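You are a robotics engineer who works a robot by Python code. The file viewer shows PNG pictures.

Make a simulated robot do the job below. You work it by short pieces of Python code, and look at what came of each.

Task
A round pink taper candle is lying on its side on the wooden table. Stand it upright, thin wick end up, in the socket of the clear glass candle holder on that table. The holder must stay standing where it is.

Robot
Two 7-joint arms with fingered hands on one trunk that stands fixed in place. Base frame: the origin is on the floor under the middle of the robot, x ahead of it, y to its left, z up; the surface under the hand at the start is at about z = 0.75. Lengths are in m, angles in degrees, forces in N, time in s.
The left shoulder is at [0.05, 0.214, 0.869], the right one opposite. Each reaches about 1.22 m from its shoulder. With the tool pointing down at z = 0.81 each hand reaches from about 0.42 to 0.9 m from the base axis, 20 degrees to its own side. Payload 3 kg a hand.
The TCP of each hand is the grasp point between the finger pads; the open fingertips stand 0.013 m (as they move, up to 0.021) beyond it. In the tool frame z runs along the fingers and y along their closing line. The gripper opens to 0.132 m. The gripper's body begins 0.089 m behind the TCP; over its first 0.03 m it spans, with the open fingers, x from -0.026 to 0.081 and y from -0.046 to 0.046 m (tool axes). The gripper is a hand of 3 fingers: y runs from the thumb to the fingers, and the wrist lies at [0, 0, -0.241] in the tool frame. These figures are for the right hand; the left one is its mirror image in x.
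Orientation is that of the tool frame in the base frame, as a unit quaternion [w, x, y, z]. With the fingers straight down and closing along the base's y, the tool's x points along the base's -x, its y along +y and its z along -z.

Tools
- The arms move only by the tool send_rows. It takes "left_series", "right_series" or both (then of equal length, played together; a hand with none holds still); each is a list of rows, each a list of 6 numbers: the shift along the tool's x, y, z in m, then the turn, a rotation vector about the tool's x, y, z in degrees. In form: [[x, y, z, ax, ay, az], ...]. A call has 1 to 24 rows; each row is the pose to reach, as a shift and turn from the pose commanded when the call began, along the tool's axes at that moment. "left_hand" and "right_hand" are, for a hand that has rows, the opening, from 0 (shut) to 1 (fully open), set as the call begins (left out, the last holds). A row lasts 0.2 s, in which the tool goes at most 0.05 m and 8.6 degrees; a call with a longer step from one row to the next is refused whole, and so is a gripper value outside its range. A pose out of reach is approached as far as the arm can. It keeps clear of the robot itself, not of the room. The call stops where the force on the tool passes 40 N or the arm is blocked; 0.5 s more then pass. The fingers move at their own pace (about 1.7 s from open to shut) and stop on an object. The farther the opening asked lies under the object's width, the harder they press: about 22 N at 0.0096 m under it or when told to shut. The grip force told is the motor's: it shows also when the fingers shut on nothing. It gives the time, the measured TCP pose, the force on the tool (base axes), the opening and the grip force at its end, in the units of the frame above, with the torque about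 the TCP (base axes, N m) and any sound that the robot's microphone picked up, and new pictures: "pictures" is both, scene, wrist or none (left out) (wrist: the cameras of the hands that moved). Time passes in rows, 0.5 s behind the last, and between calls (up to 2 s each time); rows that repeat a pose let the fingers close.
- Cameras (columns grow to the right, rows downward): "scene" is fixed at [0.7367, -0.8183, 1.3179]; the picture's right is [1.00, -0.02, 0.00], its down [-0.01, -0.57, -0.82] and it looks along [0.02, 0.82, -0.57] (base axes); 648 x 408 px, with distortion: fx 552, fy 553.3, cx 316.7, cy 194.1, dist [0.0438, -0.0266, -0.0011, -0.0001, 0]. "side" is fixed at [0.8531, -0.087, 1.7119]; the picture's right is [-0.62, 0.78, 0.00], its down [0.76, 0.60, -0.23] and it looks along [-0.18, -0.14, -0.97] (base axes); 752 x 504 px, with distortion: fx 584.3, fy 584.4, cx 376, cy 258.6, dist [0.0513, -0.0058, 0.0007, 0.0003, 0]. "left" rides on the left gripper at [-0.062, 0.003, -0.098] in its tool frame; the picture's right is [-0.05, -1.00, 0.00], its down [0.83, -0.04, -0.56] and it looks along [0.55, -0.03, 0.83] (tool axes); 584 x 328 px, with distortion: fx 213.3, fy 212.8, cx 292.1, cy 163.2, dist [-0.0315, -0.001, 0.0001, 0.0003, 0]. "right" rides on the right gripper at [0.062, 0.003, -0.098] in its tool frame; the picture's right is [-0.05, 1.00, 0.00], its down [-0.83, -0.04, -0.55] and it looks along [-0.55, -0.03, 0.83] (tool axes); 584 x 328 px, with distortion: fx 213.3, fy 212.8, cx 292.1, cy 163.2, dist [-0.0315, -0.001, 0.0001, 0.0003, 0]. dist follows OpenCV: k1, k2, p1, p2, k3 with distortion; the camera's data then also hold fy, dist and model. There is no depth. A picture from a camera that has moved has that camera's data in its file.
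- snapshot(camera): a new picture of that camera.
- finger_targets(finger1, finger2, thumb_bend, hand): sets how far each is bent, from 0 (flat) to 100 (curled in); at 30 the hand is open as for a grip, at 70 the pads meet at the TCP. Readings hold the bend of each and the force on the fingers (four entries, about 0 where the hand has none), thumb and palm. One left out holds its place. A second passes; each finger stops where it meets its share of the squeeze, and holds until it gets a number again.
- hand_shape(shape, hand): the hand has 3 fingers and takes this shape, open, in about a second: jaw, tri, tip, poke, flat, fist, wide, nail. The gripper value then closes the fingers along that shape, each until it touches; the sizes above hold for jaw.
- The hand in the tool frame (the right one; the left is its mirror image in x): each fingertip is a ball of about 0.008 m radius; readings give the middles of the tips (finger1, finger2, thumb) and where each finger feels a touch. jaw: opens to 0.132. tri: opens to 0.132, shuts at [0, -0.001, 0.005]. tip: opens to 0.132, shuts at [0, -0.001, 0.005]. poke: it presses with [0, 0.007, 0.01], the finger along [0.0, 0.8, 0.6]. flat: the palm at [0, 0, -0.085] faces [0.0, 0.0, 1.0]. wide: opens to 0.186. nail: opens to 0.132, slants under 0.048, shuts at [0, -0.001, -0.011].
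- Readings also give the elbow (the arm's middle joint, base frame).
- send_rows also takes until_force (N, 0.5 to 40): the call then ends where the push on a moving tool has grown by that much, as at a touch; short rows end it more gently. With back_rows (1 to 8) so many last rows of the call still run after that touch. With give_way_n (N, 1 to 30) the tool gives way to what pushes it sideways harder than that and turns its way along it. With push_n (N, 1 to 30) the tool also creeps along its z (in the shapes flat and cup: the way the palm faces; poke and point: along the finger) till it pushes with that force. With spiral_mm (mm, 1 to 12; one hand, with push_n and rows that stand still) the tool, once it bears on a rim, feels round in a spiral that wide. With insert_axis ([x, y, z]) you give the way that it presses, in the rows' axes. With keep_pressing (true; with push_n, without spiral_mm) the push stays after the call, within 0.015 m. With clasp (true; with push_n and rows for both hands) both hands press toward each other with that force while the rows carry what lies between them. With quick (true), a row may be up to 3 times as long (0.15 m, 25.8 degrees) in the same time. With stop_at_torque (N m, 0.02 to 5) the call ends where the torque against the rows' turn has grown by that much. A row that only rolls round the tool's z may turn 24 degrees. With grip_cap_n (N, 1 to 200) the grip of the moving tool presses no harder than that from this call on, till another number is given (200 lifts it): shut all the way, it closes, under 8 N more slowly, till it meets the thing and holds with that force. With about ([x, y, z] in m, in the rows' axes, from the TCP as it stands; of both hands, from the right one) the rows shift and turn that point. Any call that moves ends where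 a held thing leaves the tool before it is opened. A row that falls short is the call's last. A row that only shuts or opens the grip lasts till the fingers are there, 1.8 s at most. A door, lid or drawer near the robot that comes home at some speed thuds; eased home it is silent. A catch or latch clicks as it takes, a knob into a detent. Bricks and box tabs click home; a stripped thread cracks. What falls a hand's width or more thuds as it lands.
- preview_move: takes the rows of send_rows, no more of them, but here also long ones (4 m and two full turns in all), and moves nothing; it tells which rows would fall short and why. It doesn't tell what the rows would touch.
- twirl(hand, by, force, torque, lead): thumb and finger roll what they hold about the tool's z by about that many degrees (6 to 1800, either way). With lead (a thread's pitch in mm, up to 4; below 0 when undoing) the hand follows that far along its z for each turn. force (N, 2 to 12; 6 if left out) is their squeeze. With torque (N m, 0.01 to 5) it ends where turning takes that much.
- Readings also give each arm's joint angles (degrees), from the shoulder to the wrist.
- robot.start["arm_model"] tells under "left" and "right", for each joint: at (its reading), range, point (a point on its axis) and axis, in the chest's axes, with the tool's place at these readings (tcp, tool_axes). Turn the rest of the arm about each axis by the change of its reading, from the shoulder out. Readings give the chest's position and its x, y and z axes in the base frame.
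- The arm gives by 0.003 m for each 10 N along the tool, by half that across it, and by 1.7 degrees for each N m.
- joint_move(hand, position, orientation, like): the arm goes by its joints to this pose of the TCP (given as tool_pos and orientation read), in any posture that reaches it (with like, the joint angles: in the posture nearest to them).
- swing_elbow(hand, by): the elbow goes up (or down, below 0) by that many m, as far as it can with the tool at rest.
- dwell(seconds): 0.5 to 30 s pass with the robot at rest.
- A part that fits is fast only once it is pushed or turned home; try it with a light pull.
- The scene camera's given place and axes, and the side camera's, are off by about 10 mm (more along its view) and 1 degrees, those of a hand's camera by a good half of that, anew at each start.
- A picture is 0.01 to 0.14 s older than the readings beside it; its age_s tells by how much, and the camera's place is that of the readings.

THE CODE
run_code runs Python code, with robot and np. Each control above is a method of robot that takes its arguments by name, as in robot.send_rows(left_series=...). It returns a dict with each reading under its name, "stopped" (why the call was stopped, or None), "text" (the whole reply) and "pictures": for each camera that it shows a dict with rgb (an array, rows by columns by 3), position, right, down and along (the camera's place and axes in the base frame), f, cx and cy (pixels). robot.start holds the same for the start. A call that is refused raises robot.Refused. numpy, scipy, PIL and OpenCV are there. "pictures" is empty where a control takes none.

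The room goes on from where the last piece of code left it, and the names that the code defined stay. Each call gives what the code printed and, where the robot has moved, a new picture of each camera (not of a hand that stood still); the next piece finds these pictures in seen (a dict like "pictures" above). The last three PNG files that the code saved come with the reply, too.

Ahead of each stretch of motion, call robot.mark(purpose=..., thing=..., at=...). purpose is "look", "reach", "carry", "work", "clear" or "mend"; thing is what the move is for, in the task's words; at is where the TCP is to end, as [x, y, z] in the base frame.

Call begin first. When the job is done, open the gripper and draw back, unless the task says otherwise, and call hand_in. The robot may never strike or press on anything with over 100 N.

Request:
begin()

```text
The code runs in /workdir/runs/start0.
clock: 0.0
left_tool_pos: [0.6197, 0.1161, 1.0084]
left_orientation: [-0.001, 0.117, 0.993, 0.0]
left_contact_force: [0.7, -0.6, -0.5]
left_moment: [-0.01, -0.01, 0.0]
left_opening: 0.1319
left_finger_force: 0.0
left_shape: jaw
left_bend: [30.0, 30.0, 30.0]
left_finger forces: [0.0, 0.1, 0.0, 0.0, 0.0, 0.1]
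left_fingertips: [[-0.0121, 0.0739, 0.0048], [0.0115, 0.0741, 0.0059], [-0.0005, -0.0754, 0.0037]]
left_joint angles: [-5.0, 9.5, -3.7, 18.1, 6.7, 26.3, 83.9]
left_elbow: [0.3894, 0.1438, 1.3896]
right_tool_pos: [0.5364, -0.33, 1.0743]
right_orientation: [0.0, 0.116, 0.993, -0.001]
right_contact_force: [-0.8, 0.2, 0.4]
right_moment: [0.0, 0.0, 0.0]
right_opening: 0.1319
right_finger_force: 0.0
right_shape: jaw
right_bend: [30.0, 30.0, 30.0]
right_finger forces: [0.0, 0.0, 0.1, 0.1, 0.0, 0.1]
right_fingertips: [[0.0122, 0.0739, 0.0058], [-0.0117, 0.0744, 0.0044], [0.0004, -0.0741, 0.0037]]
right_joint angles: [18.2, 5.2, -3.8, 20.3, 7.4, 27.8, -93.6]
right_elbow: [0.3083, -0.2574, 1.44]
chest position: [0.0007, 0.0004, 0.9543]
chest axes: [[1.0, 0.0, 0.0], [0.0, 1.0, 0.0], [0.0, 0.0, 1.0]]
at 0 s; pictures: scene, right, left, side
```

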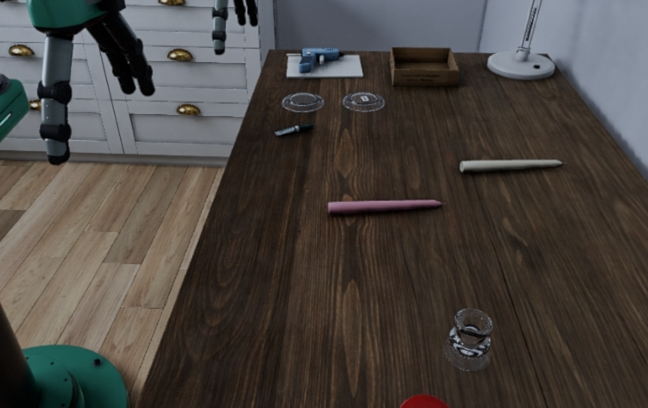

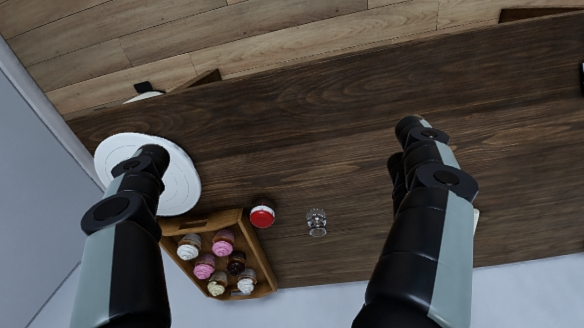

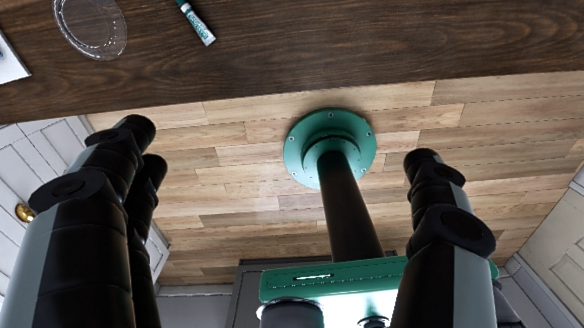

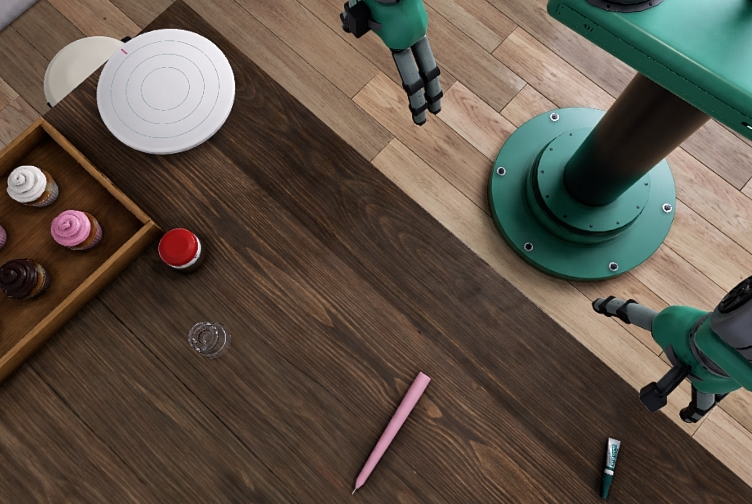

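```python
import numpy as np, cv2, os
from PIL import Image
S=robot.start
print(S.keys())
for k,v in S['pictures'].items():
    print(k,{a:(b if a!='rgb' else b.shape) for a,b in v.items()})
print(S['arm_model'])
print(os.getcwd(), os.listdir('.'))
def crop(p,x0,y0,x1,y1,s,name):
    im=Image.fromarray(p['rgb']).crop((x0,y0,x1,y1)).resize(((x1-x0)*s,(y1-y0)*s),Image.BICUBIC)
    im.save(name)
P=S['pictures']
crop(P['scene'],420,290,520,390,8,'a.png')
crop(P['side'],170,300,250,380,10,'b.png')
crop(P['right'],285,190,350,255,12,'c.png')
```

```text
dict_keys(['stopped', 'text', 'clock', 'left_tool_pos', 'left_orientation', 'left_contact_force', 'left_moment', 'left_opening', 'left_finger_force', 'left_shape', 'left_bend', 'left_finger forces', 'left_fingertips', 'left_joint angles', 'left_elbow', 'right_tool_pos', 'right_orientation', 'right_contact_force', 'right_moment', 'right_opening', 'right_finger_force', 'right_shape', 'right_bend', 'right_finger forces', 'right_fingertips', 'right_joint angles', 'right_elbow', 'chest position', 'chest axes', 'pictures', 'arm_model'])
scene {'position': array([ 0.7367, -0.8183,  1.3179]), 'right': array([ 0.9998, -0.0198,  0.    ]), 'down': array([-0.0112, -0.5659, -0.8244]), 'along': array([ 0.0163,  0.8242, -0.566 ]), 'f': 552.0, 'cx': 316.7, 'cy': 194.1, 'fy': 553.3, 'dist': array([ 0.0438, -0.0266, -0.0011, -0.0001,  0.    ]), 'model': 'radial', 'age_s': 0.1, 'rgb': (408, 648, 3)}
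right {'position': array([ 0.4776, -0.3117,  1.1721]), 'right': array([2.826e-01, 9.593e-01, 7.000e-04]), 'down': array([ 0.7983, -0.2356,  0.5543]), 'along': array([ 0.5318, -0.1561, -0.8323]), 'f': 213.3, 'cx': 292.1, 'cy': 163.2, 'fy': 212.8, 'dist': array([-0.0315, -0.001 ,  0.0001,  0.0003,  0.    ]), 'model': 'radial', 'age_s': 0.104, 'rgb': (328, 584, 3)}
left {'position': array([0.6808, 0.1053, 1.1074]), 'right': array([-1.815e-01, -9.834e-01, -1.000e-04]), 'down': array([-0.8179,  0.1509,  0.5552]), 'along': array([-0.546 ,  0.1008, -0.8317]), 'f': 213.3, 'cx': 292.1, 'cy': 163.2, 'fy': 212.8, 'dist': array([-0.0315, -0.001 ,  0.0001,  0.0003,  0.    ]), 'model': 'radial', 'age_s': 0.117, 'rgb': (328, 584, 3)}
side {'position': array([ 0.8531, -0.087 ,  1.7119]), 'right': array([-0.6216,  0.7834,  0.    ]), 'down': array([ 0.7618,  0.6044, -0.233 ]), 'along': array([-0.1825, -0.1448, -0.9725]), 'f': 584.3, 'cx': 376.0, 'cy': 258.6, 'fy': 584.4, 'dist': array([ 0.0513, -0.0058,  0.0007,  0.0003,  0.    ]), 'model': 'radial', 'age_s': 0.108, 'rgb': (504, 752, 3)}
{'left': {'at': [-5.02, 9.52, -3.72, 18.11, 6.67, 26.29, 83.87], 'range': [[-141.0, 141.0], [-24.0, 37.0], [-36.0, 36.0], [-17.0, 37.0], [-164.0, 164.0], [-39.0, 39.0], [-172.0, 172.0]], 'point': [[0.05, 0.2137, -0.085], [0.0871, 0.2105, 0.1463], [0.1588, 0.1993, 0.2793], [0.389, 0.1461, 0.4376], [0.4627, 0.1367, 0.4229], [0.6194, 0.1166, 0.2963], [0.6194, 0.1166, 0.2363]], 'axis': [[0.0, 0.0, 1.0], [0.2625, 2.9885, 0.0], [-1.7499, 0.1537, 0.9561], [0.5939, 3.9294, 0.4554], [-0.9732, 0.1247, 0.1931], [0.3813, 2.9757, -0.0002], [0.0002, 0.0001, 1.0]], 'slides': [False, False, False, False, False, False, False], 'tcp': [0.6194, 0.1166, 0.055], 'tool_axes': [[-0.9727, 0.2322, 0.0002], [0.2322, 0.9727, -0.0001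], [-0.0002, -0.0001, -1.0]]}, 'right': {'at': [18.24, 5.16, -3.84, 20.26, 7.45, 27.82, -93.6], 'range': [[-141.0, 141.0], [-24.0, 37.0], [-36.0, 36.0], [-17.0, 37.0], [-164.0, 164.0], [-39.0, 39.0], [-172.0, 172.0]], 'point': [[0.05, -0.2138, -0.085], [0.0694, -0.2201, 0.15], [0.1093, -0.2279, 0.2959], [0.3095, -0.26, 0.4887], [0.3815, -0.282, 0.48], [0.5372, -0.3297, 0.3627], [0.5372, -0.3297, 0.3027]], 'axis': [[0.0, 0.0, -1.0], [0.9388, 2.8493, 0.0], [1.8308, -0.6032, -0.5333], [1.1053, 3.8096, -0.5149], [0.9498, -0.291, -0.1144], [0.8789, 2.8684, 0.0002], [-0.0004, 0.0002, -1.0]], 'slides': [False, False, False, False, False, False, False], 'tcp': [0.5371, -0.3297, 0.1214], 'tool_axes': [[-0.9726, 0.2323, 0.0004], [0.2323, 0.9726, 0.0001], [-0.0004, 0.0002, -1.0]]}}
/workdir/runs/start0 ['now.json', '.link', '.new', '.mark', '.shown', 'printed.txt', 'pics']
at 0 s; pictures: a.png, b.png, c.png
```

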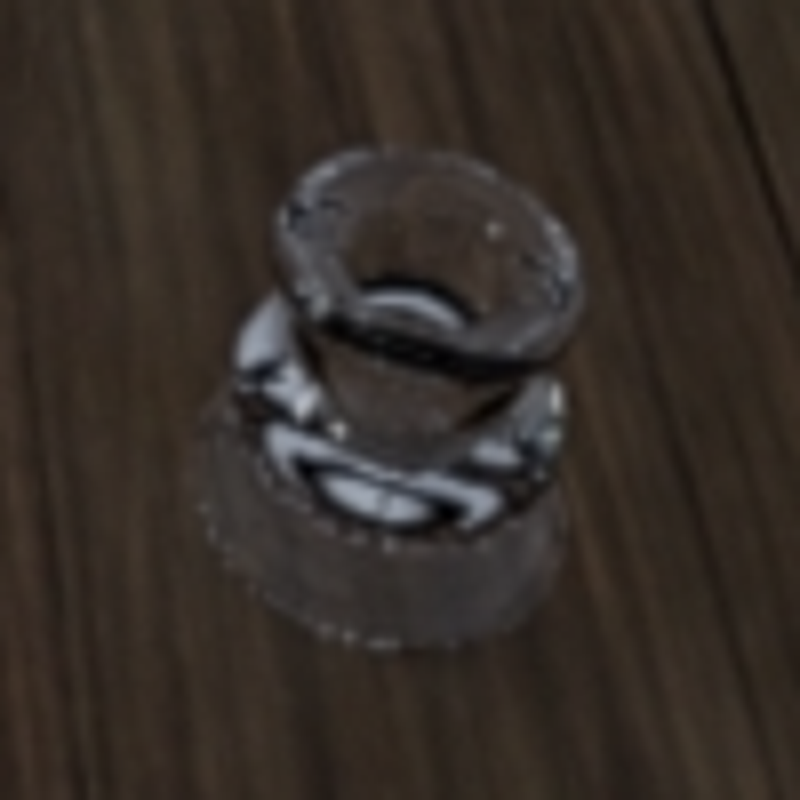

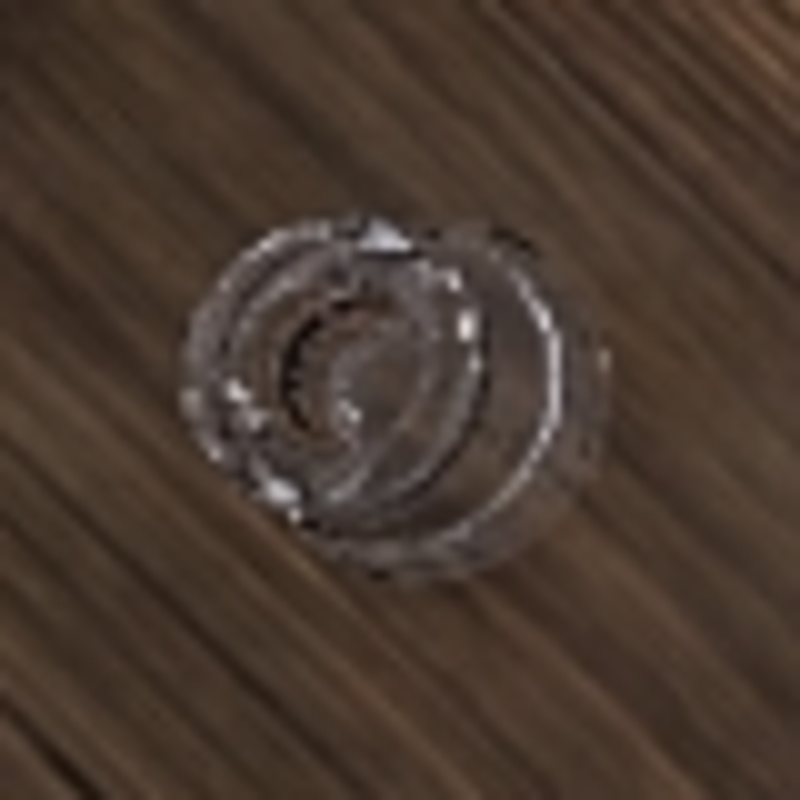

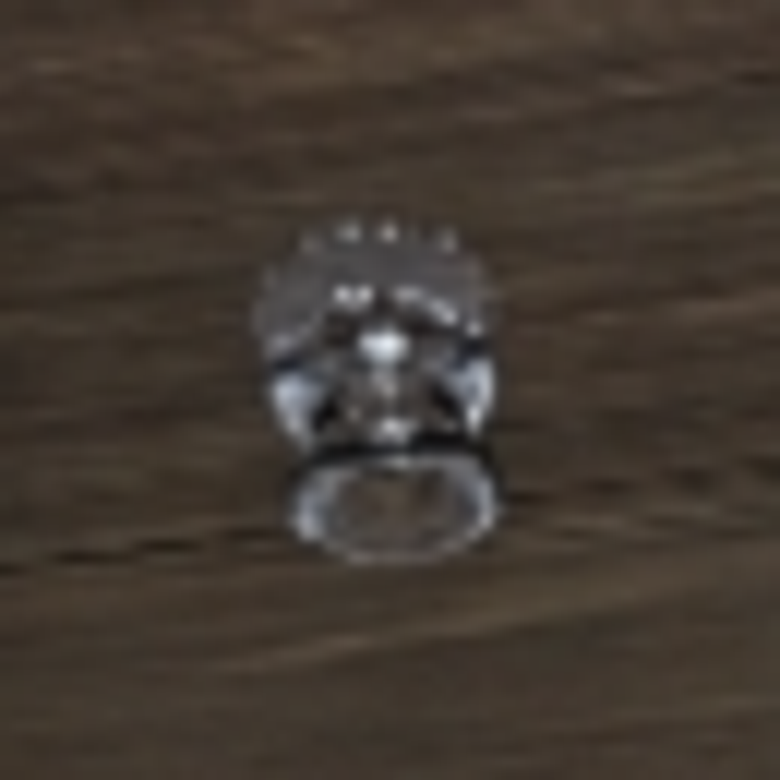

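```python
from scipy.spatial.transform import Rotation as Rot
def Kd(p): return np.array([[p['f'],0,p['cx']],[0,p.get('fy',p['f']),p['cy']],[0,0,1.]]), np.array(p['dist'],float)
def Rc(p): return np.array([p['right'],p['down'],p['along']],float)
def ray(p,u,v):
    K,d=Kd(p)
    x=cv2.undistortPoints(np.array([[[u,v]]],float),K,d)[0,0]
    r=Rc(p).T@np.array([x[0],x[1],1]); return np.array(p['position'],float), r/np.linalg.norm(r)
def onz(p,u,v,z):
    o,r=ray(p,u,v); return o+r*(z-o[2])/r[2]
def proj(p,X):
    K,d=Kd(p); X=np.atleast_2d(X)
    Xc=(X-np.array(p['position']))@Rc(p).T
    return cv2.projectPoints(Xc,np.zeros(3),np.zeros(3),K,d)[0][:,0]
def tri(obs):
    A=np.zeros((3,3));b=np.zeros(3);L=[]
    for p,u,v in obs:
        o,r=ray(p,u,v);M=np.eye(3)-np.outer(r,r);A+=M;b+=M@o;L.append((o,M))
    X=np.linalg.solve(A,b); return X,[round(float(np.linalg.norm(M@(X-o))),4) for o,M in L]
np.set_printoptions(precision=4,suppress=True)
crop(P['scene'],320,180,460,230,8,'a.png')
crop(P['side'],335,360,445,504,7,'b.png')
print('rim',tri([(P['scene'],420+428/8-.5,290+260/8-.5),(P['side'],170+33-.5,300+37.2-.5)]))
print('rim3',tri([(P['scene'],420+428/8-.5,290+260/8-.5),(P['side'],170+33-.5,300+37.2-.5),(P['right'],285+396/12-.5,190+505/12-.5)]))
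print('base',tri([(P['scene'],420+380/8-.5,290+510/8-.5),(P['side'],170+42.5-.5,300+40.5-.5)]))
print('butt',tri([(P['scene'],329,208),(P['side'],424.5,375)]))
print('tip',tri([(P['scene'],442,204),(P['side'],356,488)]))
```

```text
rim (array([ 0.9412, -0.3528,  0.8064]), [0.0044, 0.0044])
rim3 (array([ 0.9384, -0.3629,  0.8094]), [0.0071, 0.0116, 0.0145])
base (array([ 0.9417, -0.3538,  0.7503]), [0.004, 0.004])
butt (array([ 0.7745, -0.0494,  0.7604]), [0.0014, 0.0014])
tip (array([ 0.9742, -0.0292,  0.7518]), [0.001, 0.001])
at 0 s; pictures: a.png, b.png
```

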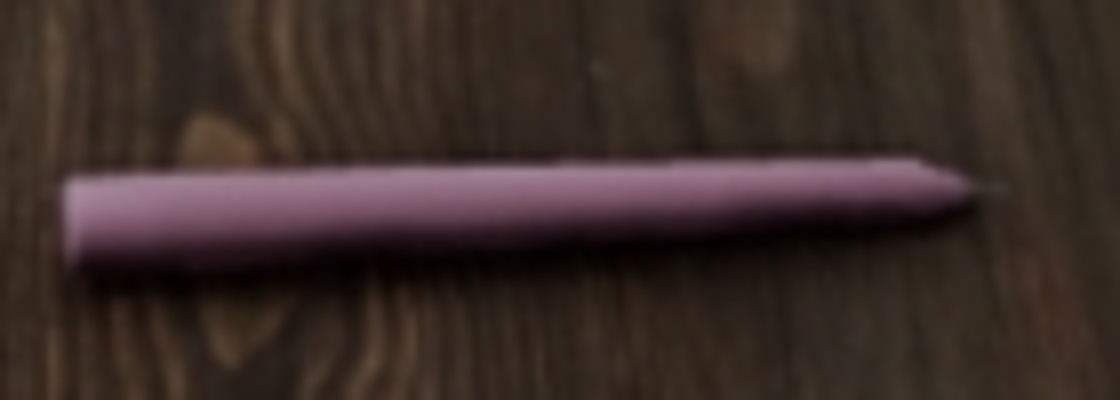

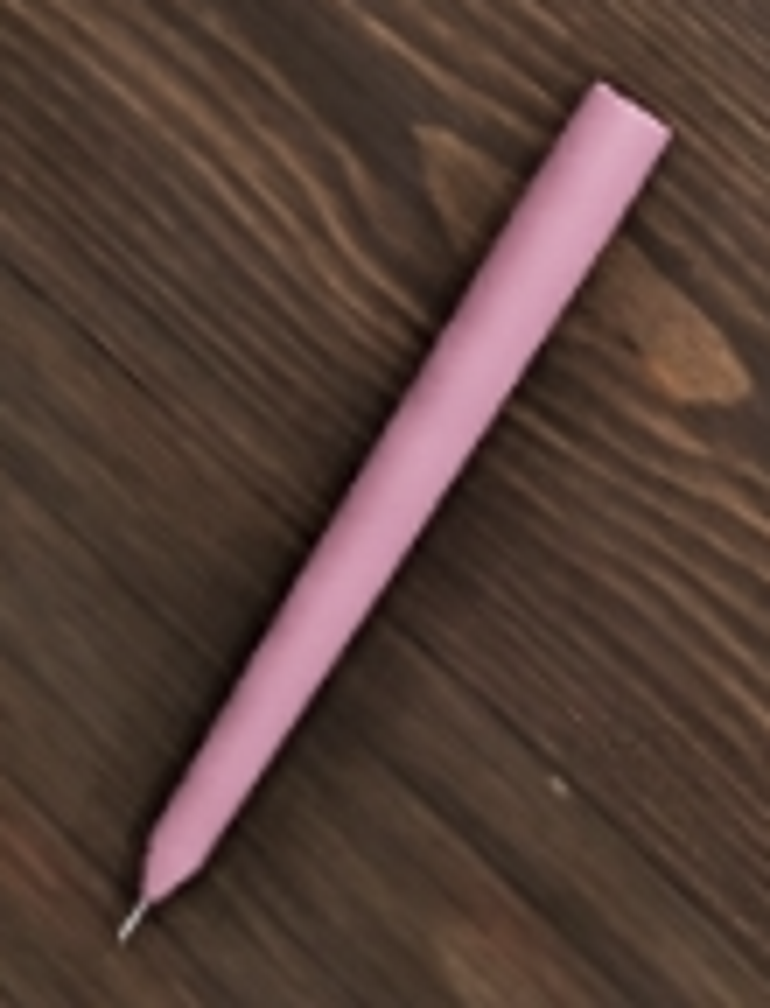

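```python
def Rq(q): q=np.array(q,float); return Rot.from_quat([q[1],q[2],q[3],q[0]]).as_matrix()
def rel(p0,R0,p,R): return list(R0.T@(np.array(p)-p0))+list(np.degrees(Rot.from_matrix(R0.T@R).as_rotvec()))
butt=np.array([0.7745,-0.0494,0.7604]); tip=np.array([0.9742,-0.0292,0.7518])
a=tip-butt;a[2]=0;a/=np.linalg.norm(a); print(np.degrees(np.arctan2(a[1],a[0])))
def Rdown(a):
    z=np.array([0,0,-1.]);x=-a;return np.array([x,np.cross(z,x),z]).T
def Rhor(yaw):
    z=np.array([np.cos(np.radians(yaw)),np.sin(np.radians(yaw)),0]);x=np.array([0,0,-1.]);return np.array([x,np.cross(z,x),z]).T
for h in ['left','right']:
    p0=np.array(S[h+'_tool_pos']);R0=Rq(S[h+'_orientation'])
    g=butt+a*0.075;g[2]=0.767
    rows=[rel(p0,R0,g+[0,0,0.1],Rdown(a)),rel(p0,R0,g,Rdown(a)),rel(p0,R0,g+[0,0,0.1],Rdown(a)),rel(p0,R0,[0.941,-0.353,0.92],Rhor(-30 if h=='left' else -9)),rel(p0,R0,[0.941,-0.353,0.85],Rhor(-30 if h=='left' else -9))]
    r=robot.preview_move(**{h+'_series':rows}); print(h,r)
crop(P['scene'],20,0,180,180,6,'a.png')
crop(P['side'],580,270,752,440,6,'b.png')
crop(P['side'],330,0,470,140,7,'c.png')
```

```text
5.775921432053206
left {'stopped': None, 'text': 'left hand would fall short: row 1, 2, 3, 4, 5 (row 1: joint 6 at its end (1 is at the shoulder); short by 0.053 m and 4.0 degrees; another posture of the arm reaches the last pose)\nleft fingertips at the last pose, as now bent (base frame): [[0.982, -0.291, 0.863], [0.982, -0.291, 0.839], [0.907, -0.419, 0.851]]', 'left hand would fall short': 'row 1, 2, 3, 4, 5 (row 1: joint 6 at its end (1 is at the shoulder); short by 0.053 m and 4.0 degrees; another posture of the arm reaches the last pose)', 'left fingertips at the last pose, as now bent (base frame)': [[0.982, -0.291, 0.863], [0.982, -0.291, 0.839], [0.907, -0.419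, 0.851]], 'pictures': {}}
right {'stopped': None, 'text': 'right hand would fall short: row 1, 2, 3 (row 1: joint 6 at its end (1 is at the shoulder); short by 0.031 m and 1.0 degrees; another posture of the arm reaches the last pose)\nright fingertips at the last pose, as now bent (base frame): [[0.958, -0.281, 0.839], [0.958, -0.281, 0.863], [0.934, -0.428, 0.851]]', 'right hand would fall short': 'row 1, 2, 3 (row 1: joint 6 at its end (1 is at the shoulder); short by 0.031 m and 1.0 degrees; another posture of the arm reaches the last pose)', 'right fingertips at the last pose, as now bent (base frame)': [[0.958, -0.281, 0.839], [0.958, -0.281, 0.863], [0.934, -0.428, 0.851]], 'pictures': {}}
at 0 s; pictures: scene, side, a.png, b.png, c.png
```

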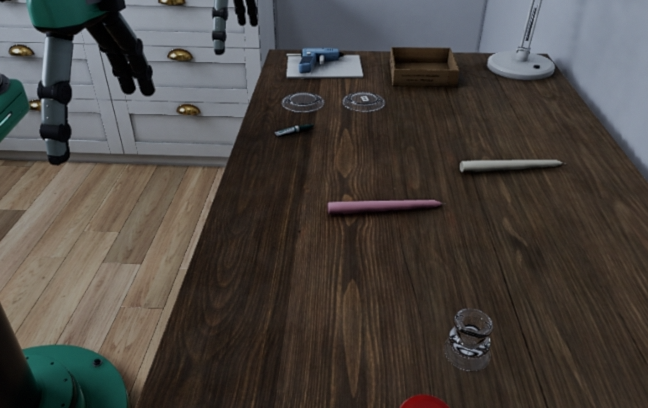

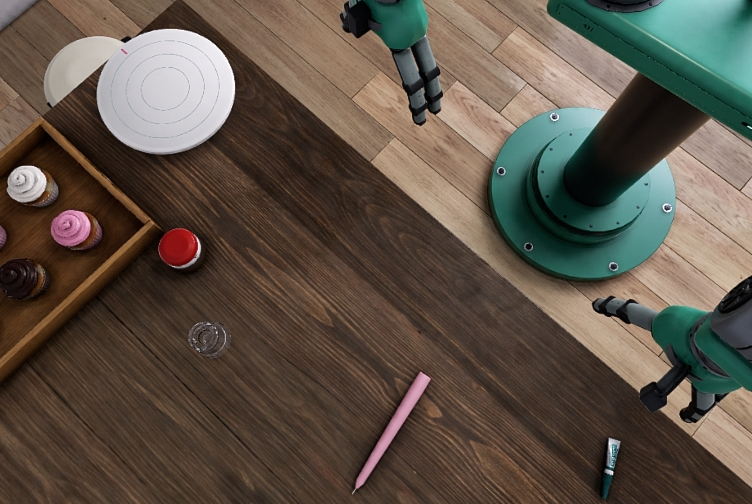

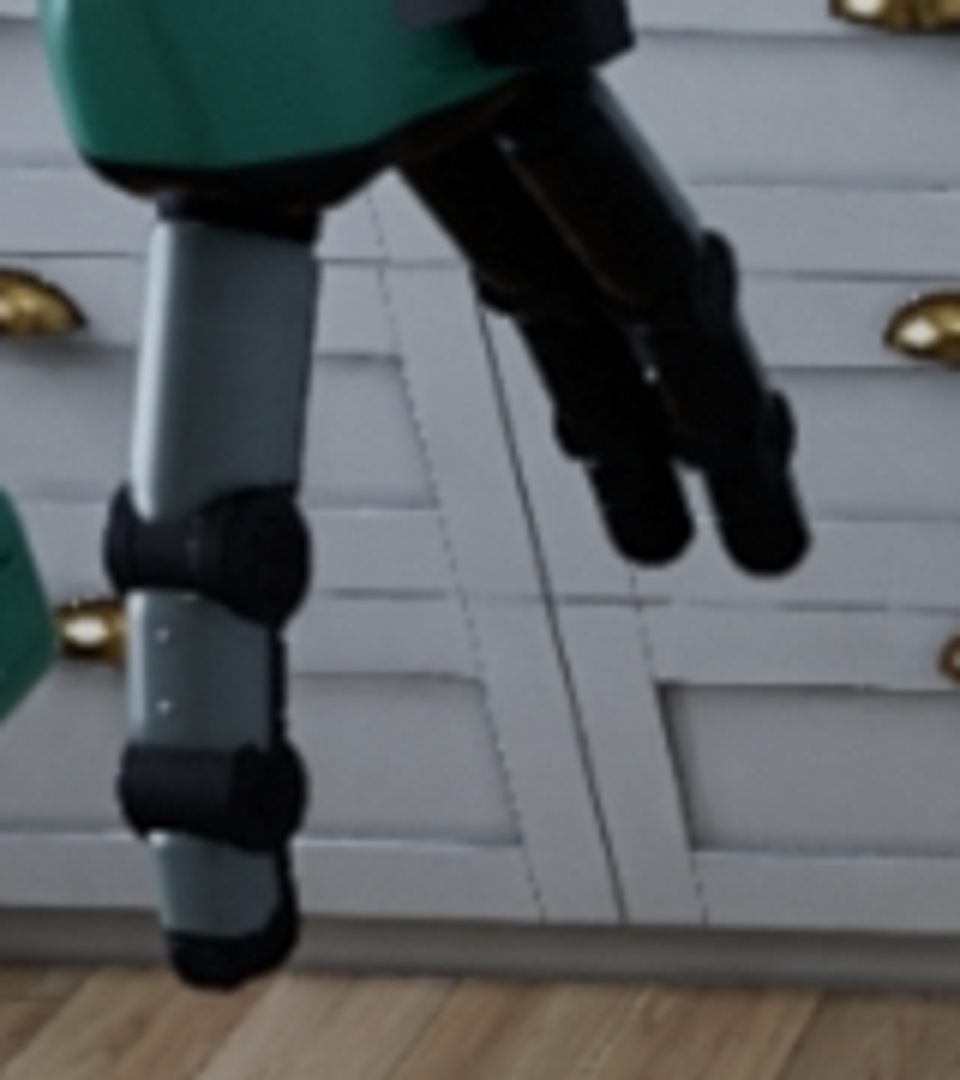

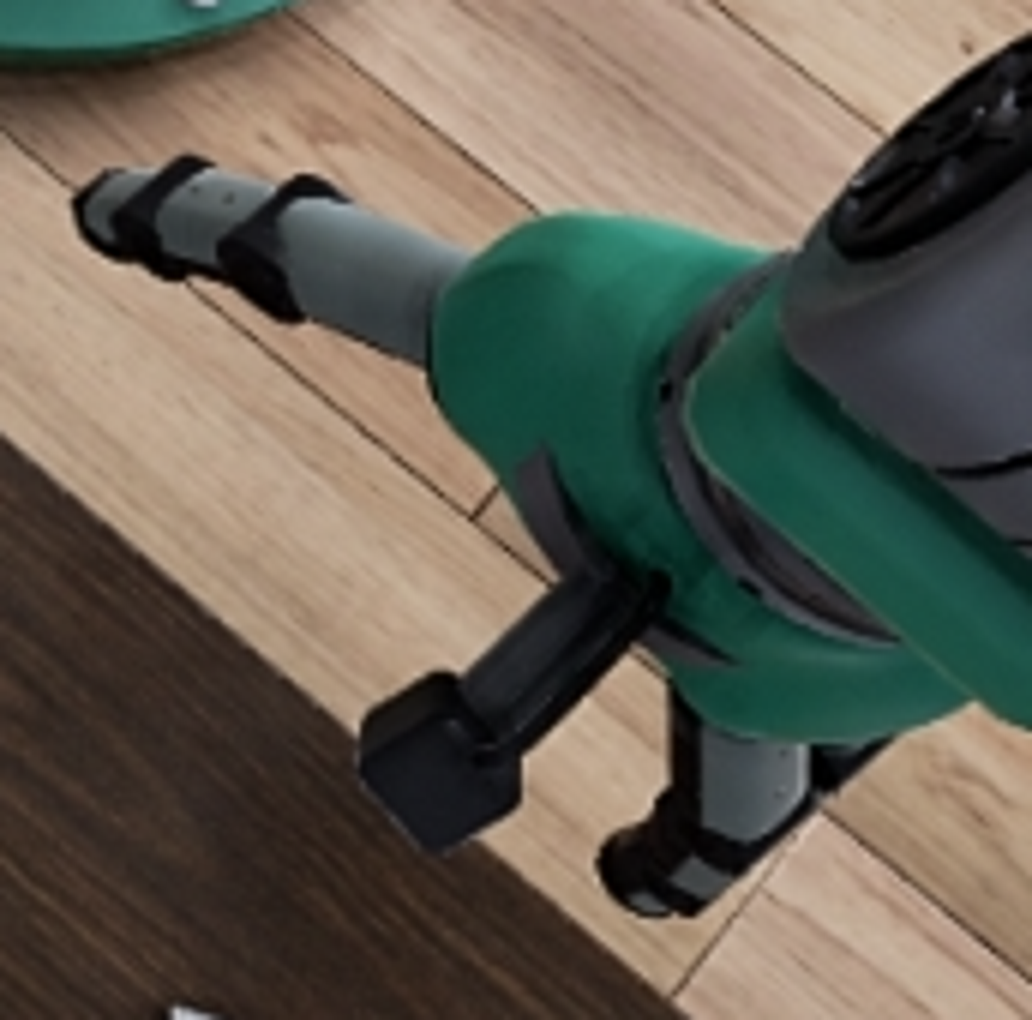

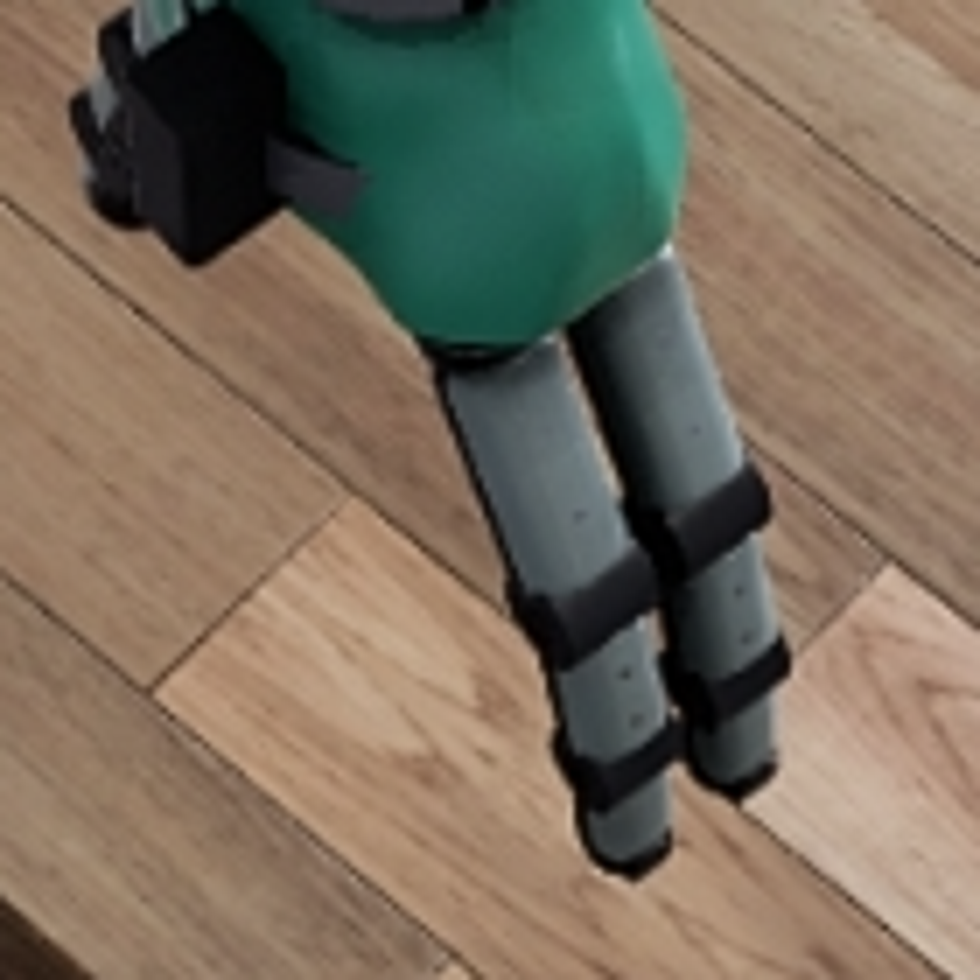

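```python
from scipy.optimize import least_squares
AM=S['arm_model'];CH=np.array(S['chest position'])
def fk(h,q,pts=False):
    m=AM[h];R=np.eye(3);t=np.zeros(3);PP=[]
    for i in range(7):
        ax=np.array(m['axis'][i]);p=np.array(m['point'][i])
        PP.append(R@p+t+CH)
        Ri=Rot.from_rotvec(ax*np.radians(q[i]-m['at'][i])).as_matrix()
        t=R@(p-Ri@p)+t;R=R@Ri
    out=(R@np.array(m['tcp'])+t+CH, R@np.array(m['tool_axes']).T)
    return out+(np.array(PP),) if pts else out
def ik(h,p,R,q0,w=1e-4):
    rg=np.array(AM[h]['range'])
    def f(q):
        pp,RR=fk(h,q);return np.r_[pp-p,0.3*Rot.from_matrix(R.T@RR).as_rotvec(),w*0.1*(q-q0)]
    s=least_squares(f,np.clip(q0,rg[:,0]+.01,rg[:,1]-.01),bounds=(rg[:,0],rg[:,1]))
    return s.x,np.linalg.norm(s.fun[:3]),np.degrees(np.linalg.norm(s.fun[3:6])/.3)
def tilt(R,th): return R@Rot.from_euler('y',th,degrees=True).as_matrix()
for h in ['left','right']:
    q0=np.array(AM[h]['at'])
    for d in [0.055,0.075]:
      for th in [0,-5,-10]:
        for z in [0.767,0.85]:
            g=butt+a*d;g[2]=z
            q,e,er=ik(h,g,tilt(Rdown(a),th),q0);print(h,d,th,z,q.round(1),round(e,4),round(er,2))
    for yaw in [-45,-30,-15,0,15]:
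        q,e,er=ik(h,np.array([0.941,-0.353,0.855]),Rhor(yaw),q0);print(h,'place',yaw,q.round(1),round(e,4),round(er,2), fk(h,q,True)[2][3:6].round(3).tolist())
```

```text
left 0.055 0 0.767 [-16.9  26.5  -0.7  -0.6   0.3  31.5 114.1] 0.0568 8.41
left 0.055 0 0.85 [-16.9  24.4  -0.7  -0.6   0.4  33.8 114.2] 0.0527 7.99
left 0.055 -5 0.767 [-17.5  26.6  -0.9  -0.6  -1.8  30.5 114.7] 0.0457 6.64
left 0.055 -5 0.85 [-17.5  24.4  -0.9  -0.6  -1.6  32.8 114.6] 0.0412 6.2
left 0.055 -10 0.767 [-18.1  26.7  -1.1  -0.6  -3.9  29.4 115.6] 0.0346 4.94
left 0.055 -10 0.85 [-18.1  24.5  -1.1  -0.6  -3.7  31.8 115.1] 0.0299 4.45
left 0.075 0 0.767 [-16.4  26.5  -0.7  -0.6   0.3  31.  113.6] 0.0684 10.04
left 0.075 0 0.85 [-16.4  24.4  -0.7  -0.6   0.4  33.2 113.6] 0.064 9.67
left 0.075 -5 0.767 [-16.9  26.6  -0.9  -0.6  -1.7  29.9 114.1] 0.0573 8.26
left 0.075 -5 0.85 [-16.9  24.5  -0.9  -0.6  -1.5  32.2 114. ] 0.0526 7.86
left 0.075 -10 0.767 [-17.5  26.7  -1.1  -0.6  -3.8  28.9 114.9] 0.0464 6.53
left 0.075 -10 0.85 [-17.5  24.5  -1.1  -0.6  -3.6  31.2 114.5] 0.0414 6.09
left place -45 [-27.3  29.2  -5.6   1.7 -42.   -0.8 132.2] 0.1219 5.73 [[0.419, -0.036, 0.988], [0.478, -0.083, 0.982], [0.653, -0.142, 0.899]]
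left place -30 [-32.5  29.5   0.6  -0.5   3.3   2.4  86.7] 0.1142 4.18 [[0.426, -0.025, 0.981], [0.49, -0.064, 0.985], [0.645, -0.165, 0.903]]
left place -15 [-35.3  29.2   4.3   2.3  54.4  -2.3  35.9] 0.1266 6.68 [[0.432, -0.015, 0.987], [0.499, -0.049, 0.977], [0.618, -0.194, 0.902]]
left place 0 [-37.5  29.3   4.5   3.2  70.8  -6.4  21.5] 0.1431 11.1 [[0.424, -0.028, 0.986], [0.489, -0.064, 0.972], [0.597, -0.223, 0.91]]
left place 15 [-40.   30.   -5.2   0.4 -78.3  16.5 172. ] 0.164 19.16 [[0.353, -0.106, 0.972], [0.402, -0.165, 0.97], [0.586, -0.244, 0.946]]
right 0.055 0 0.767 [-10.6  25.9  -0.8  -0.4   0.3  31.7 -83.4] 0.0593 8.75
right 0.055 0 0.85 [-10.7  23.8  -0.8  -0.4   0.5  33.9 -83.4] 0.0548 8.3
right 0.055 -5 0.767 [-10.8  26.   -0.9  -0.4  -0.2  30.5 -83.2] 0.0472 6.82
right 0.055 -5 0.85 [-10.8  23.9  -0.9  -0.4  -0.   32.9 -83.3] 0.0423 6.34
right 0.055 -10 0.767 [-11.   26.2  -1.   -0.4  -0.8  29.4 -83. ] 0.035 4.95
right 0.055 -10 0.85 [-11.   23.9  -0.9  -0.4  -0.6  31.8 -83.1] 0.0299 4.42
right 0.075 0 0.767 [-10.5  25.9  -0.8  -0.4   0.3  31.1 -83.6] 0.0719 10.51
right 0.075 0 0.85 [-10.5  23.8  -0.8  -0.4   0.5  33.3 -83.6] 0.0671 10.11
right 0.075 -5 0.767 [-10.6  26.   -0.9  -0.4  -0.2  30.  -83.4] 0.0599 8.57
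right 0.075 -5 0.85 [-10.7  23.9  -0.9  -0.4  -0.   32.2 -83.4] 0.0548 8.15
right 0.075 -10 0.767 [-10.8  26.2  -1.   -0.4  -0.8  28.8 -83.2] 0.048 6.69
right 0.075 -10 0.85 [-10.8  24.   -0.9  -0.4  -0.6  31.1 -83.3] 0.0425 6.22
right place -45 [   0.    29.8   -6.1    6.8 -107.    18.6   31.5] 0.0483 5.22 [[0.46, -0.157, 0.966], [0.526, -0.143, 0.932], [0.711, -0.199, 0.879]]
right place -30 [   3.2   30.     4.5    2.8   59.1   -6.3 -147.4] 0.0223 1.83 [[0.459, -0.269, 0.964], [0.531, -0.285, 0.949], [0.708, -0.238, 0.867]]
right place -15 [   6.6   30.1    3.1    0.9   28.3   -1.4 -118.1] 0.0031 0.19 [[0.456, -0.282, 0.96], [0.53, -0.298, 0.955], [0.705, -0.291, 0.857]]
right place 0 [ 15.4  30.   -5.5   1.4 -36.9  -2.3 -53.3] 0.006 0.38 [[0.458, -0.273, 0.962], [0.533, -0.279, 0.954], [0.694, -0.35, 0.858]]
right place 15 [ 18.7  29.9  -6.4   3.  -62.1  -7.2 -30. ] 0.0267 2.33 [[0.456, -0.289, 0.964], [0.529, -0.297, 0.949], [0.682, -0.4, 0.869]]
at 0 s; pictures: none, as the robot has not moved
```

```python
def interp(p0,R0,p1,R1,n):
    rv=Rot.from_matrix(R0.T@R1).as_rotvec()
    return [(p0+(np.array(p1)-p0)*s,R0@Rot.from_rotvec(rv*s).as_matrix()) for s in np.linspace(0,1,n+1)[1:]]
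def pv(h,poses,st=None):
    st=st or S
    p0=np.array(st[h+'_tool_pos']);R0=Rq(st[h+'_orientation'])
    r=robot.preview_move(**{h+'_series':[rel(p0,R0,p,R) for p,R in poses]})
    return r['text'].split('\n')[0]
for h in ['right','left']:
    for d in [0.05,0.075]:
      for th in [0,-5,-10,-15]:
        g=butt+a*d;g[2]=0.767
        print(h,d,th,pv(h,[(g,tilt(Rdown(a),th))]))
    for yaw in [-45,-30,-15,0,15]:
        print(h,'place',yaw,pv(h,[(np.array([0.941,-0.353,0.855]),Rhor(yaw))]))
```

```text
right 0.05 0 every row is in reach
right 0.05 -5 every row is in reach
right 0.05 -10 every row is in reach
right 0.05 -15 every row is in reach
right 0.075 0 right hand would fall short: row 1 (row 1: the arm can't take that pose from this posture; short by 0.012 m and 0.0 degrees; no clear posture reaches the last pose from here; it does with the tool turned by [12.0, -10.0, 0.0] degrees about the base axes)
right 0.075 -5 every row is in reach
right 0.075 -10 every row is in reach
right 0.075 -15 every row is in reach
right place -45 every row is in reach
right place -30 every row is in reach
right place -15 every row is in reach
right place 0 every row is in reach
right place 15 every row is in reach
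left 0.05 0 left hand would fall short: row 1 (row 1: the arm can't take that pose from this posture; short by 0.007 m and 0.0 degrees; no clear posture reaches the last pose from here; it does with the tool turned by [-15.0, -2.0, 0.0] degrees about the base axes)
left 0.05 -5 every row is in reach
left 0.05 -10 every row is in reach
left 0.05 -15 every row is in reach
left 0.075 0 left hand would fall short: row 1 (row 1: the arm can't take that pose from this posture; short by 0.041 m and 2.0 degrees; no clear posture reaches the last pose from here; it does with the tool turned by [-15.0, -2.0, 0.0] degrees about the base axes)
left 0.075 -5 left hand would fall short: row 1 (row 1: the arm can't take that pose from this posture; short by 0.006 m and 0.0 degrees; no clear posture reaches the last pose from here; it does with the tool turned by [-15.0, -2.0, -1.0] degrees about the base axes)
left 0.075 -10 every row is in reach
left 0.075 -15 every row is in reach
left place -45 every row is in reach
left place -30 every row is in reach
left place -15 left hand would fall short: row 1 (row 1: joint 3, 7 at its end (1 is at the shoulder); short by 0.192 m and 30.0 degrees; another posture of the arm reaches the last pose)
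left place 0 left hand would fall short: row 1 (row 1: joint 2, 7 at its end (1 is at the shoulder); short by 0.037 m and 7.0 degrees; no clear posture reaches the last pose from here; it does with the tool turned by [0.0, 0.0, -15.0] degrees about the base axes)
left place 15 left hand would fall short: row 1 (row 1: the arm would meet the other arm; short by 0.212 m and 33.0 degrees; no clear posture reaches the last pose from here; it does with the tool turned by [0.0, 0.0, -30.0] degrees about the base axes)
at 0 s; pictures: scene, side
```

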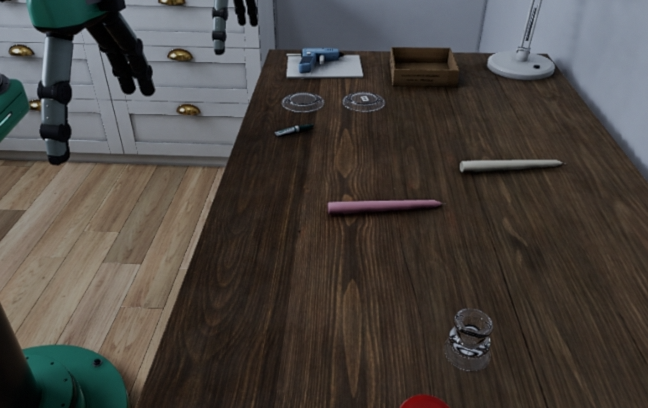

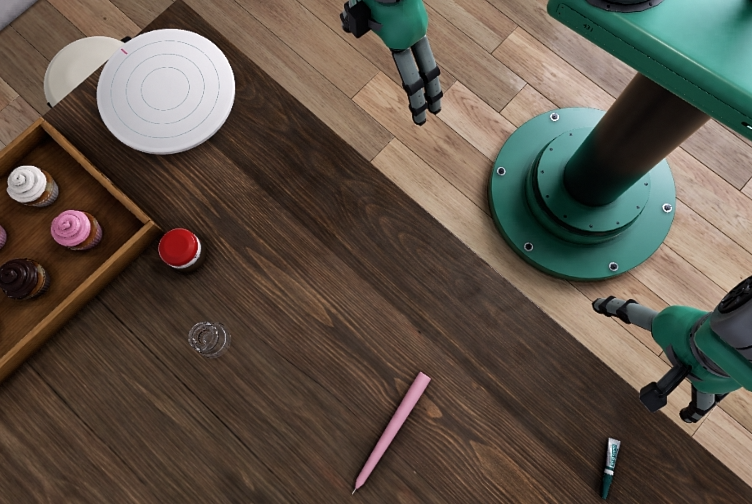

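```python
pL=np.array(S['left_tool_pos']);RL=Rq(S['left_orientation'])
for d,th in [(0.06,-4),(0.06,-6),(0.07,-6),(0.07,-8),(0.08,-9),(0.08,-10)]:
    g=butt+a*d;g[2]=0.767
    Rg=tilt(Rdown(a),th)
    hov=g+[-0.005,0,0.055];Rh=tilt(Rdown(a),th-2)
    path=interp(pL,RL,hov,Rh,6)+interp(hov,Rh,g,Rg,2)
    up=g+[0,-0.01,0.07];Ru=tilt(Rg,-15)
    path+=interp(g,Rg,up,Ru,2)
    pl=np.array([0.941,-0.353,0.776+d]);Rp=tilt(Rhor(-32),th)
    path+=interp(up,Ru,pl+[0,0,0.06],Rp,10)+interp(pl+[0,0,0.06],Rp,pl,Rp,2)
    print(d,th,Rg[:,2],Rp[:,2],pv('left',path))
```

```text
0.06 -4 [ 0.0694  0.007  -0.9976] [ 0.846  -0.5286  0.0698] every row is in reach
0.06 -6 [ 0.104   0.0105 -0.9945] [ 0.8434 -0.527   0.1045] every row is in reach
0.07 -6 [ 0.104   0.0105 -0.9945] [ 0.8434 -0.527   0.1045] every row is in reach
0.07 -8 [ 0.1385  0.014  -0.9903] [ 0.8398 -0.5248  0.1392] every row is in reach
0.08 -9 [ 0.1556  0.0157 -0.9877] [ 0.8376 -0.5234  0.1564] every row is in reach
0.08 -10 [ 0.1728  0.0175 -0.9848] [ 0.8352 -0.5219  0.1736] every row is in reach
at 0 s; pictures: scene, side
```

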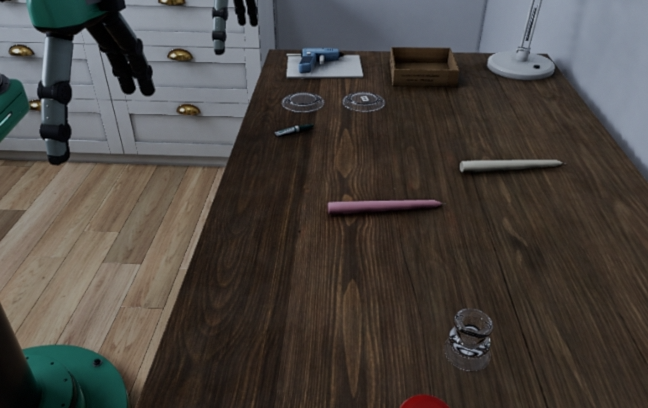

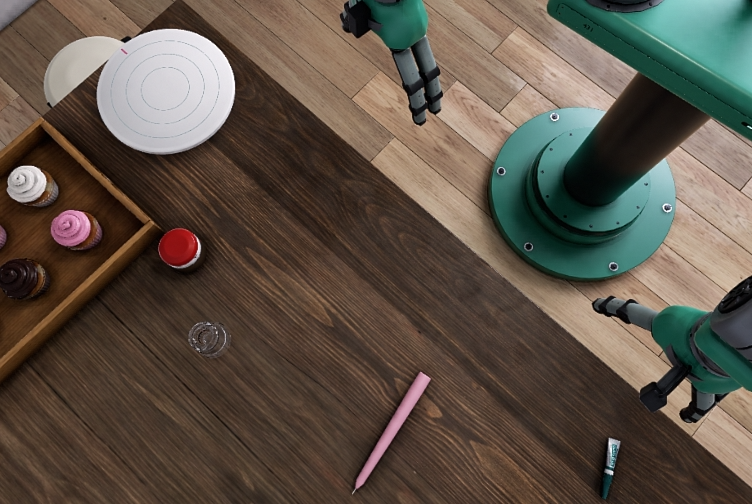

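```python
LOG=[S]
cmd=[pL.copy(),RL.copy()]
def ease(n):
    s=np.linspace(0,1,n+1)[1:];return 0.5-0.5*np.cos(np.pi*s)
def seg(p0,R0,p1,R1,ss):
    rv=Rot.from_matrix(R0.T@R1).as_rotvec()
    return [(p0+(np.array(p1)-p0)*s,R0@Rot.from_rotvec(rv*s).as_matrix()) for s in ss]
def go(poses,**kw):
    rows=[[float(x) for x in rel(cmd[0],cmd[1],p,R)] for p,R in poses]
    r=robot.send_rows(left_series=rows,**kw)
    if r['stopped'] is None: cmd[0],cmd[1]=np.array(poses[-1][0]),poses[-1][1]
    else: cmd[0],cmd[1]=np.array(r['left_tool_pos']),Rq(r['left_orientation'])
    LOG.append(r)
    print('\n'.join(l for l in r['text'].split('\n') if not l.startswith('right') and not l.startswith('chest')))
    return r
g=butt+a*0.068;g[2]=0.767
Rg=tilt(Rdown(a),-6)
hov=g+[-0.006,0,0.05]
ss=ease(13)
path=seg(pL,RL,hov,tilt(Rdown(a),-7),ss)
path=[(p+[0,0,0.03*np.sin(np.pi*s)],R) for (p,R),s in zip(path,ss)]
print(pv('left',path))
robot.mark(purpose='reach',thing='pink taper candle',at=[float(x) for x in g])
r=go(path,left_hand=0.3)
```

```text
every row is in reach
clock: 3.0
left_tool_pos: [0.838, -0.042, 0.8167]
left_orientation: [0.062, -0.05, 0.997, 0.005]
left_contact_force: [0.0, 0.0, 0.2]
left_moment: [0.02, -0.03, -0.04]
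left_opening: 0.0395
left_finger_force: 0.1
left_shape: jaw
left_bend: [58.0, 58.0, 58.0]
left_finger forces: [0.1, 0.1, 0.1, 0.0, 0.0, 0.0]
left_fingertips: [[-0.012, 0.0272, 0.0044], [0.0126, 0.0271, 0.0047], [0.0001, -0.0295, 0.0048]]
left_joint angles: [-8.1, 27.7, -7.5, -0.7, -1.8, 31.0, 118.7]
left_elbow: [0.5689, 0.0459, 1.1215]
left joints allow a turn about the tool's z of: [290.0, -60.0]
at 3 s; pictures: scene, left, side
```

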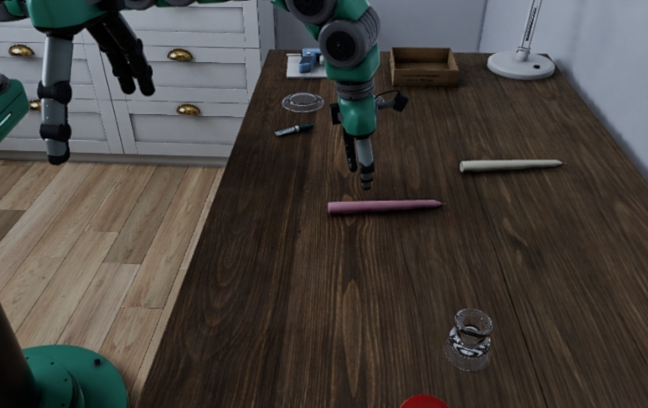

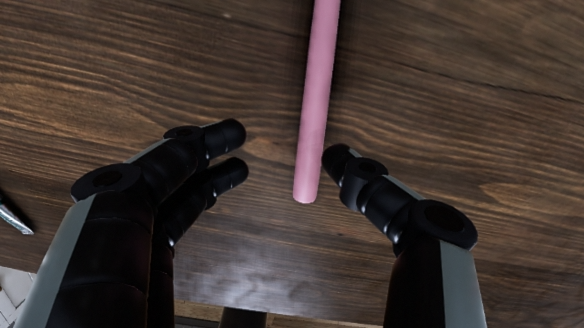

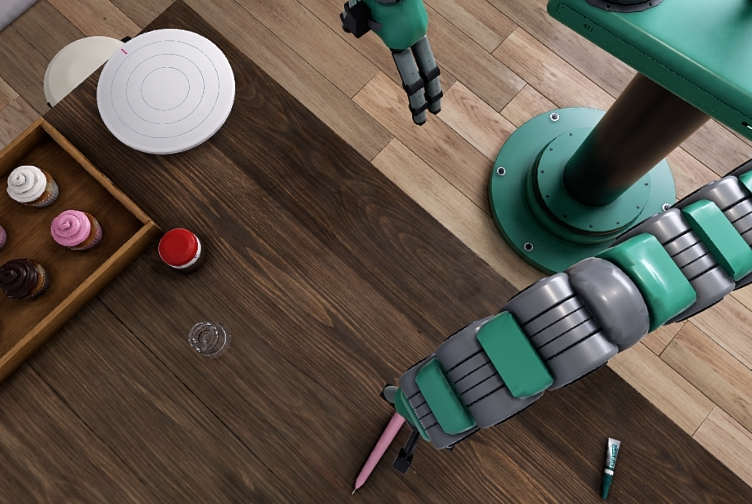

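```python
H1=dict(seen); r1=r
def tipsW(r,h='left'):
    return np.array(r[h+'_tool_pos'])+np.array(r[h+'_fingertips'])@Rq(r[h+'_orientation']).T
def overlay(p,pts,box,s,name,rad=None,gain=1.0,lines=None):
    x0,y0,x1,y1=box
    im=np.array(Image.fromarray(p['rgb']).crop(box).resize(((x1-x0)*s,(y1-y0)*s),Image.BICUBIC))
    im=(255*(im/255.)**(1/gain)).astype(np.uint8).copy()
    for X in pts:
        u,v=proj(p,X)[0];c=(int((u+.5-x0)*s),int((v+.5-y0)*s))
        cv2.circle(im,c,2,(0,255,0),-1)
        if rad:
            dd=np.array(X)-p['position'];dd/=np.linalg.norm(dd);e1=np.cross(dd,p['right']);e1/=np.linalg.norm(e1);e2=np.cross(dd,e1)
            t=np.linspace(0,2*np.pi,40);uv=proj(p,X+rad*(np.outer(np.cos(t),e1)+np.outer(np.sin(t),e2)))
            cv2.polylines(im,[((uv+.5-[x0,y0])*s).astype(np.int32)],True,(0,255,0),1)
    for L in (lines or []):
        uv=proj(p,L);cv2.polylines(im,[((uv+.5-[x0,y0])*s).astype(np.int32)],False,(0,255,255),1)
    Image.fromarray(im).save(name)
overlay(H1['left'],tipsW(r1),(180,90,400,220),5,'a.png',0.008,1.8,[np.linspace(butt,tip,20)])
overlay(H1['scene'],tipsW(r1),(310,120,420,230),9,'b.png',0.008,1.8,[np.linspace(butt,tip,20)])
overlay(P['left'],tipsW(S),(90,90,470,220),3,'c.png',0.008,1.8)
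for k in ['position','right','down','along']: print(k,H1['left'][k])
```

```text
position [ 0.885  -0.0331  0.9217]
right [ 0.1504 -0.9886  0.0036]
down [-0.8842 -0.1329  0.4478]
along [-0.4422 -0.0705 -0.8941]
at 3 s; pictures: a.png, b.png, c.png
```

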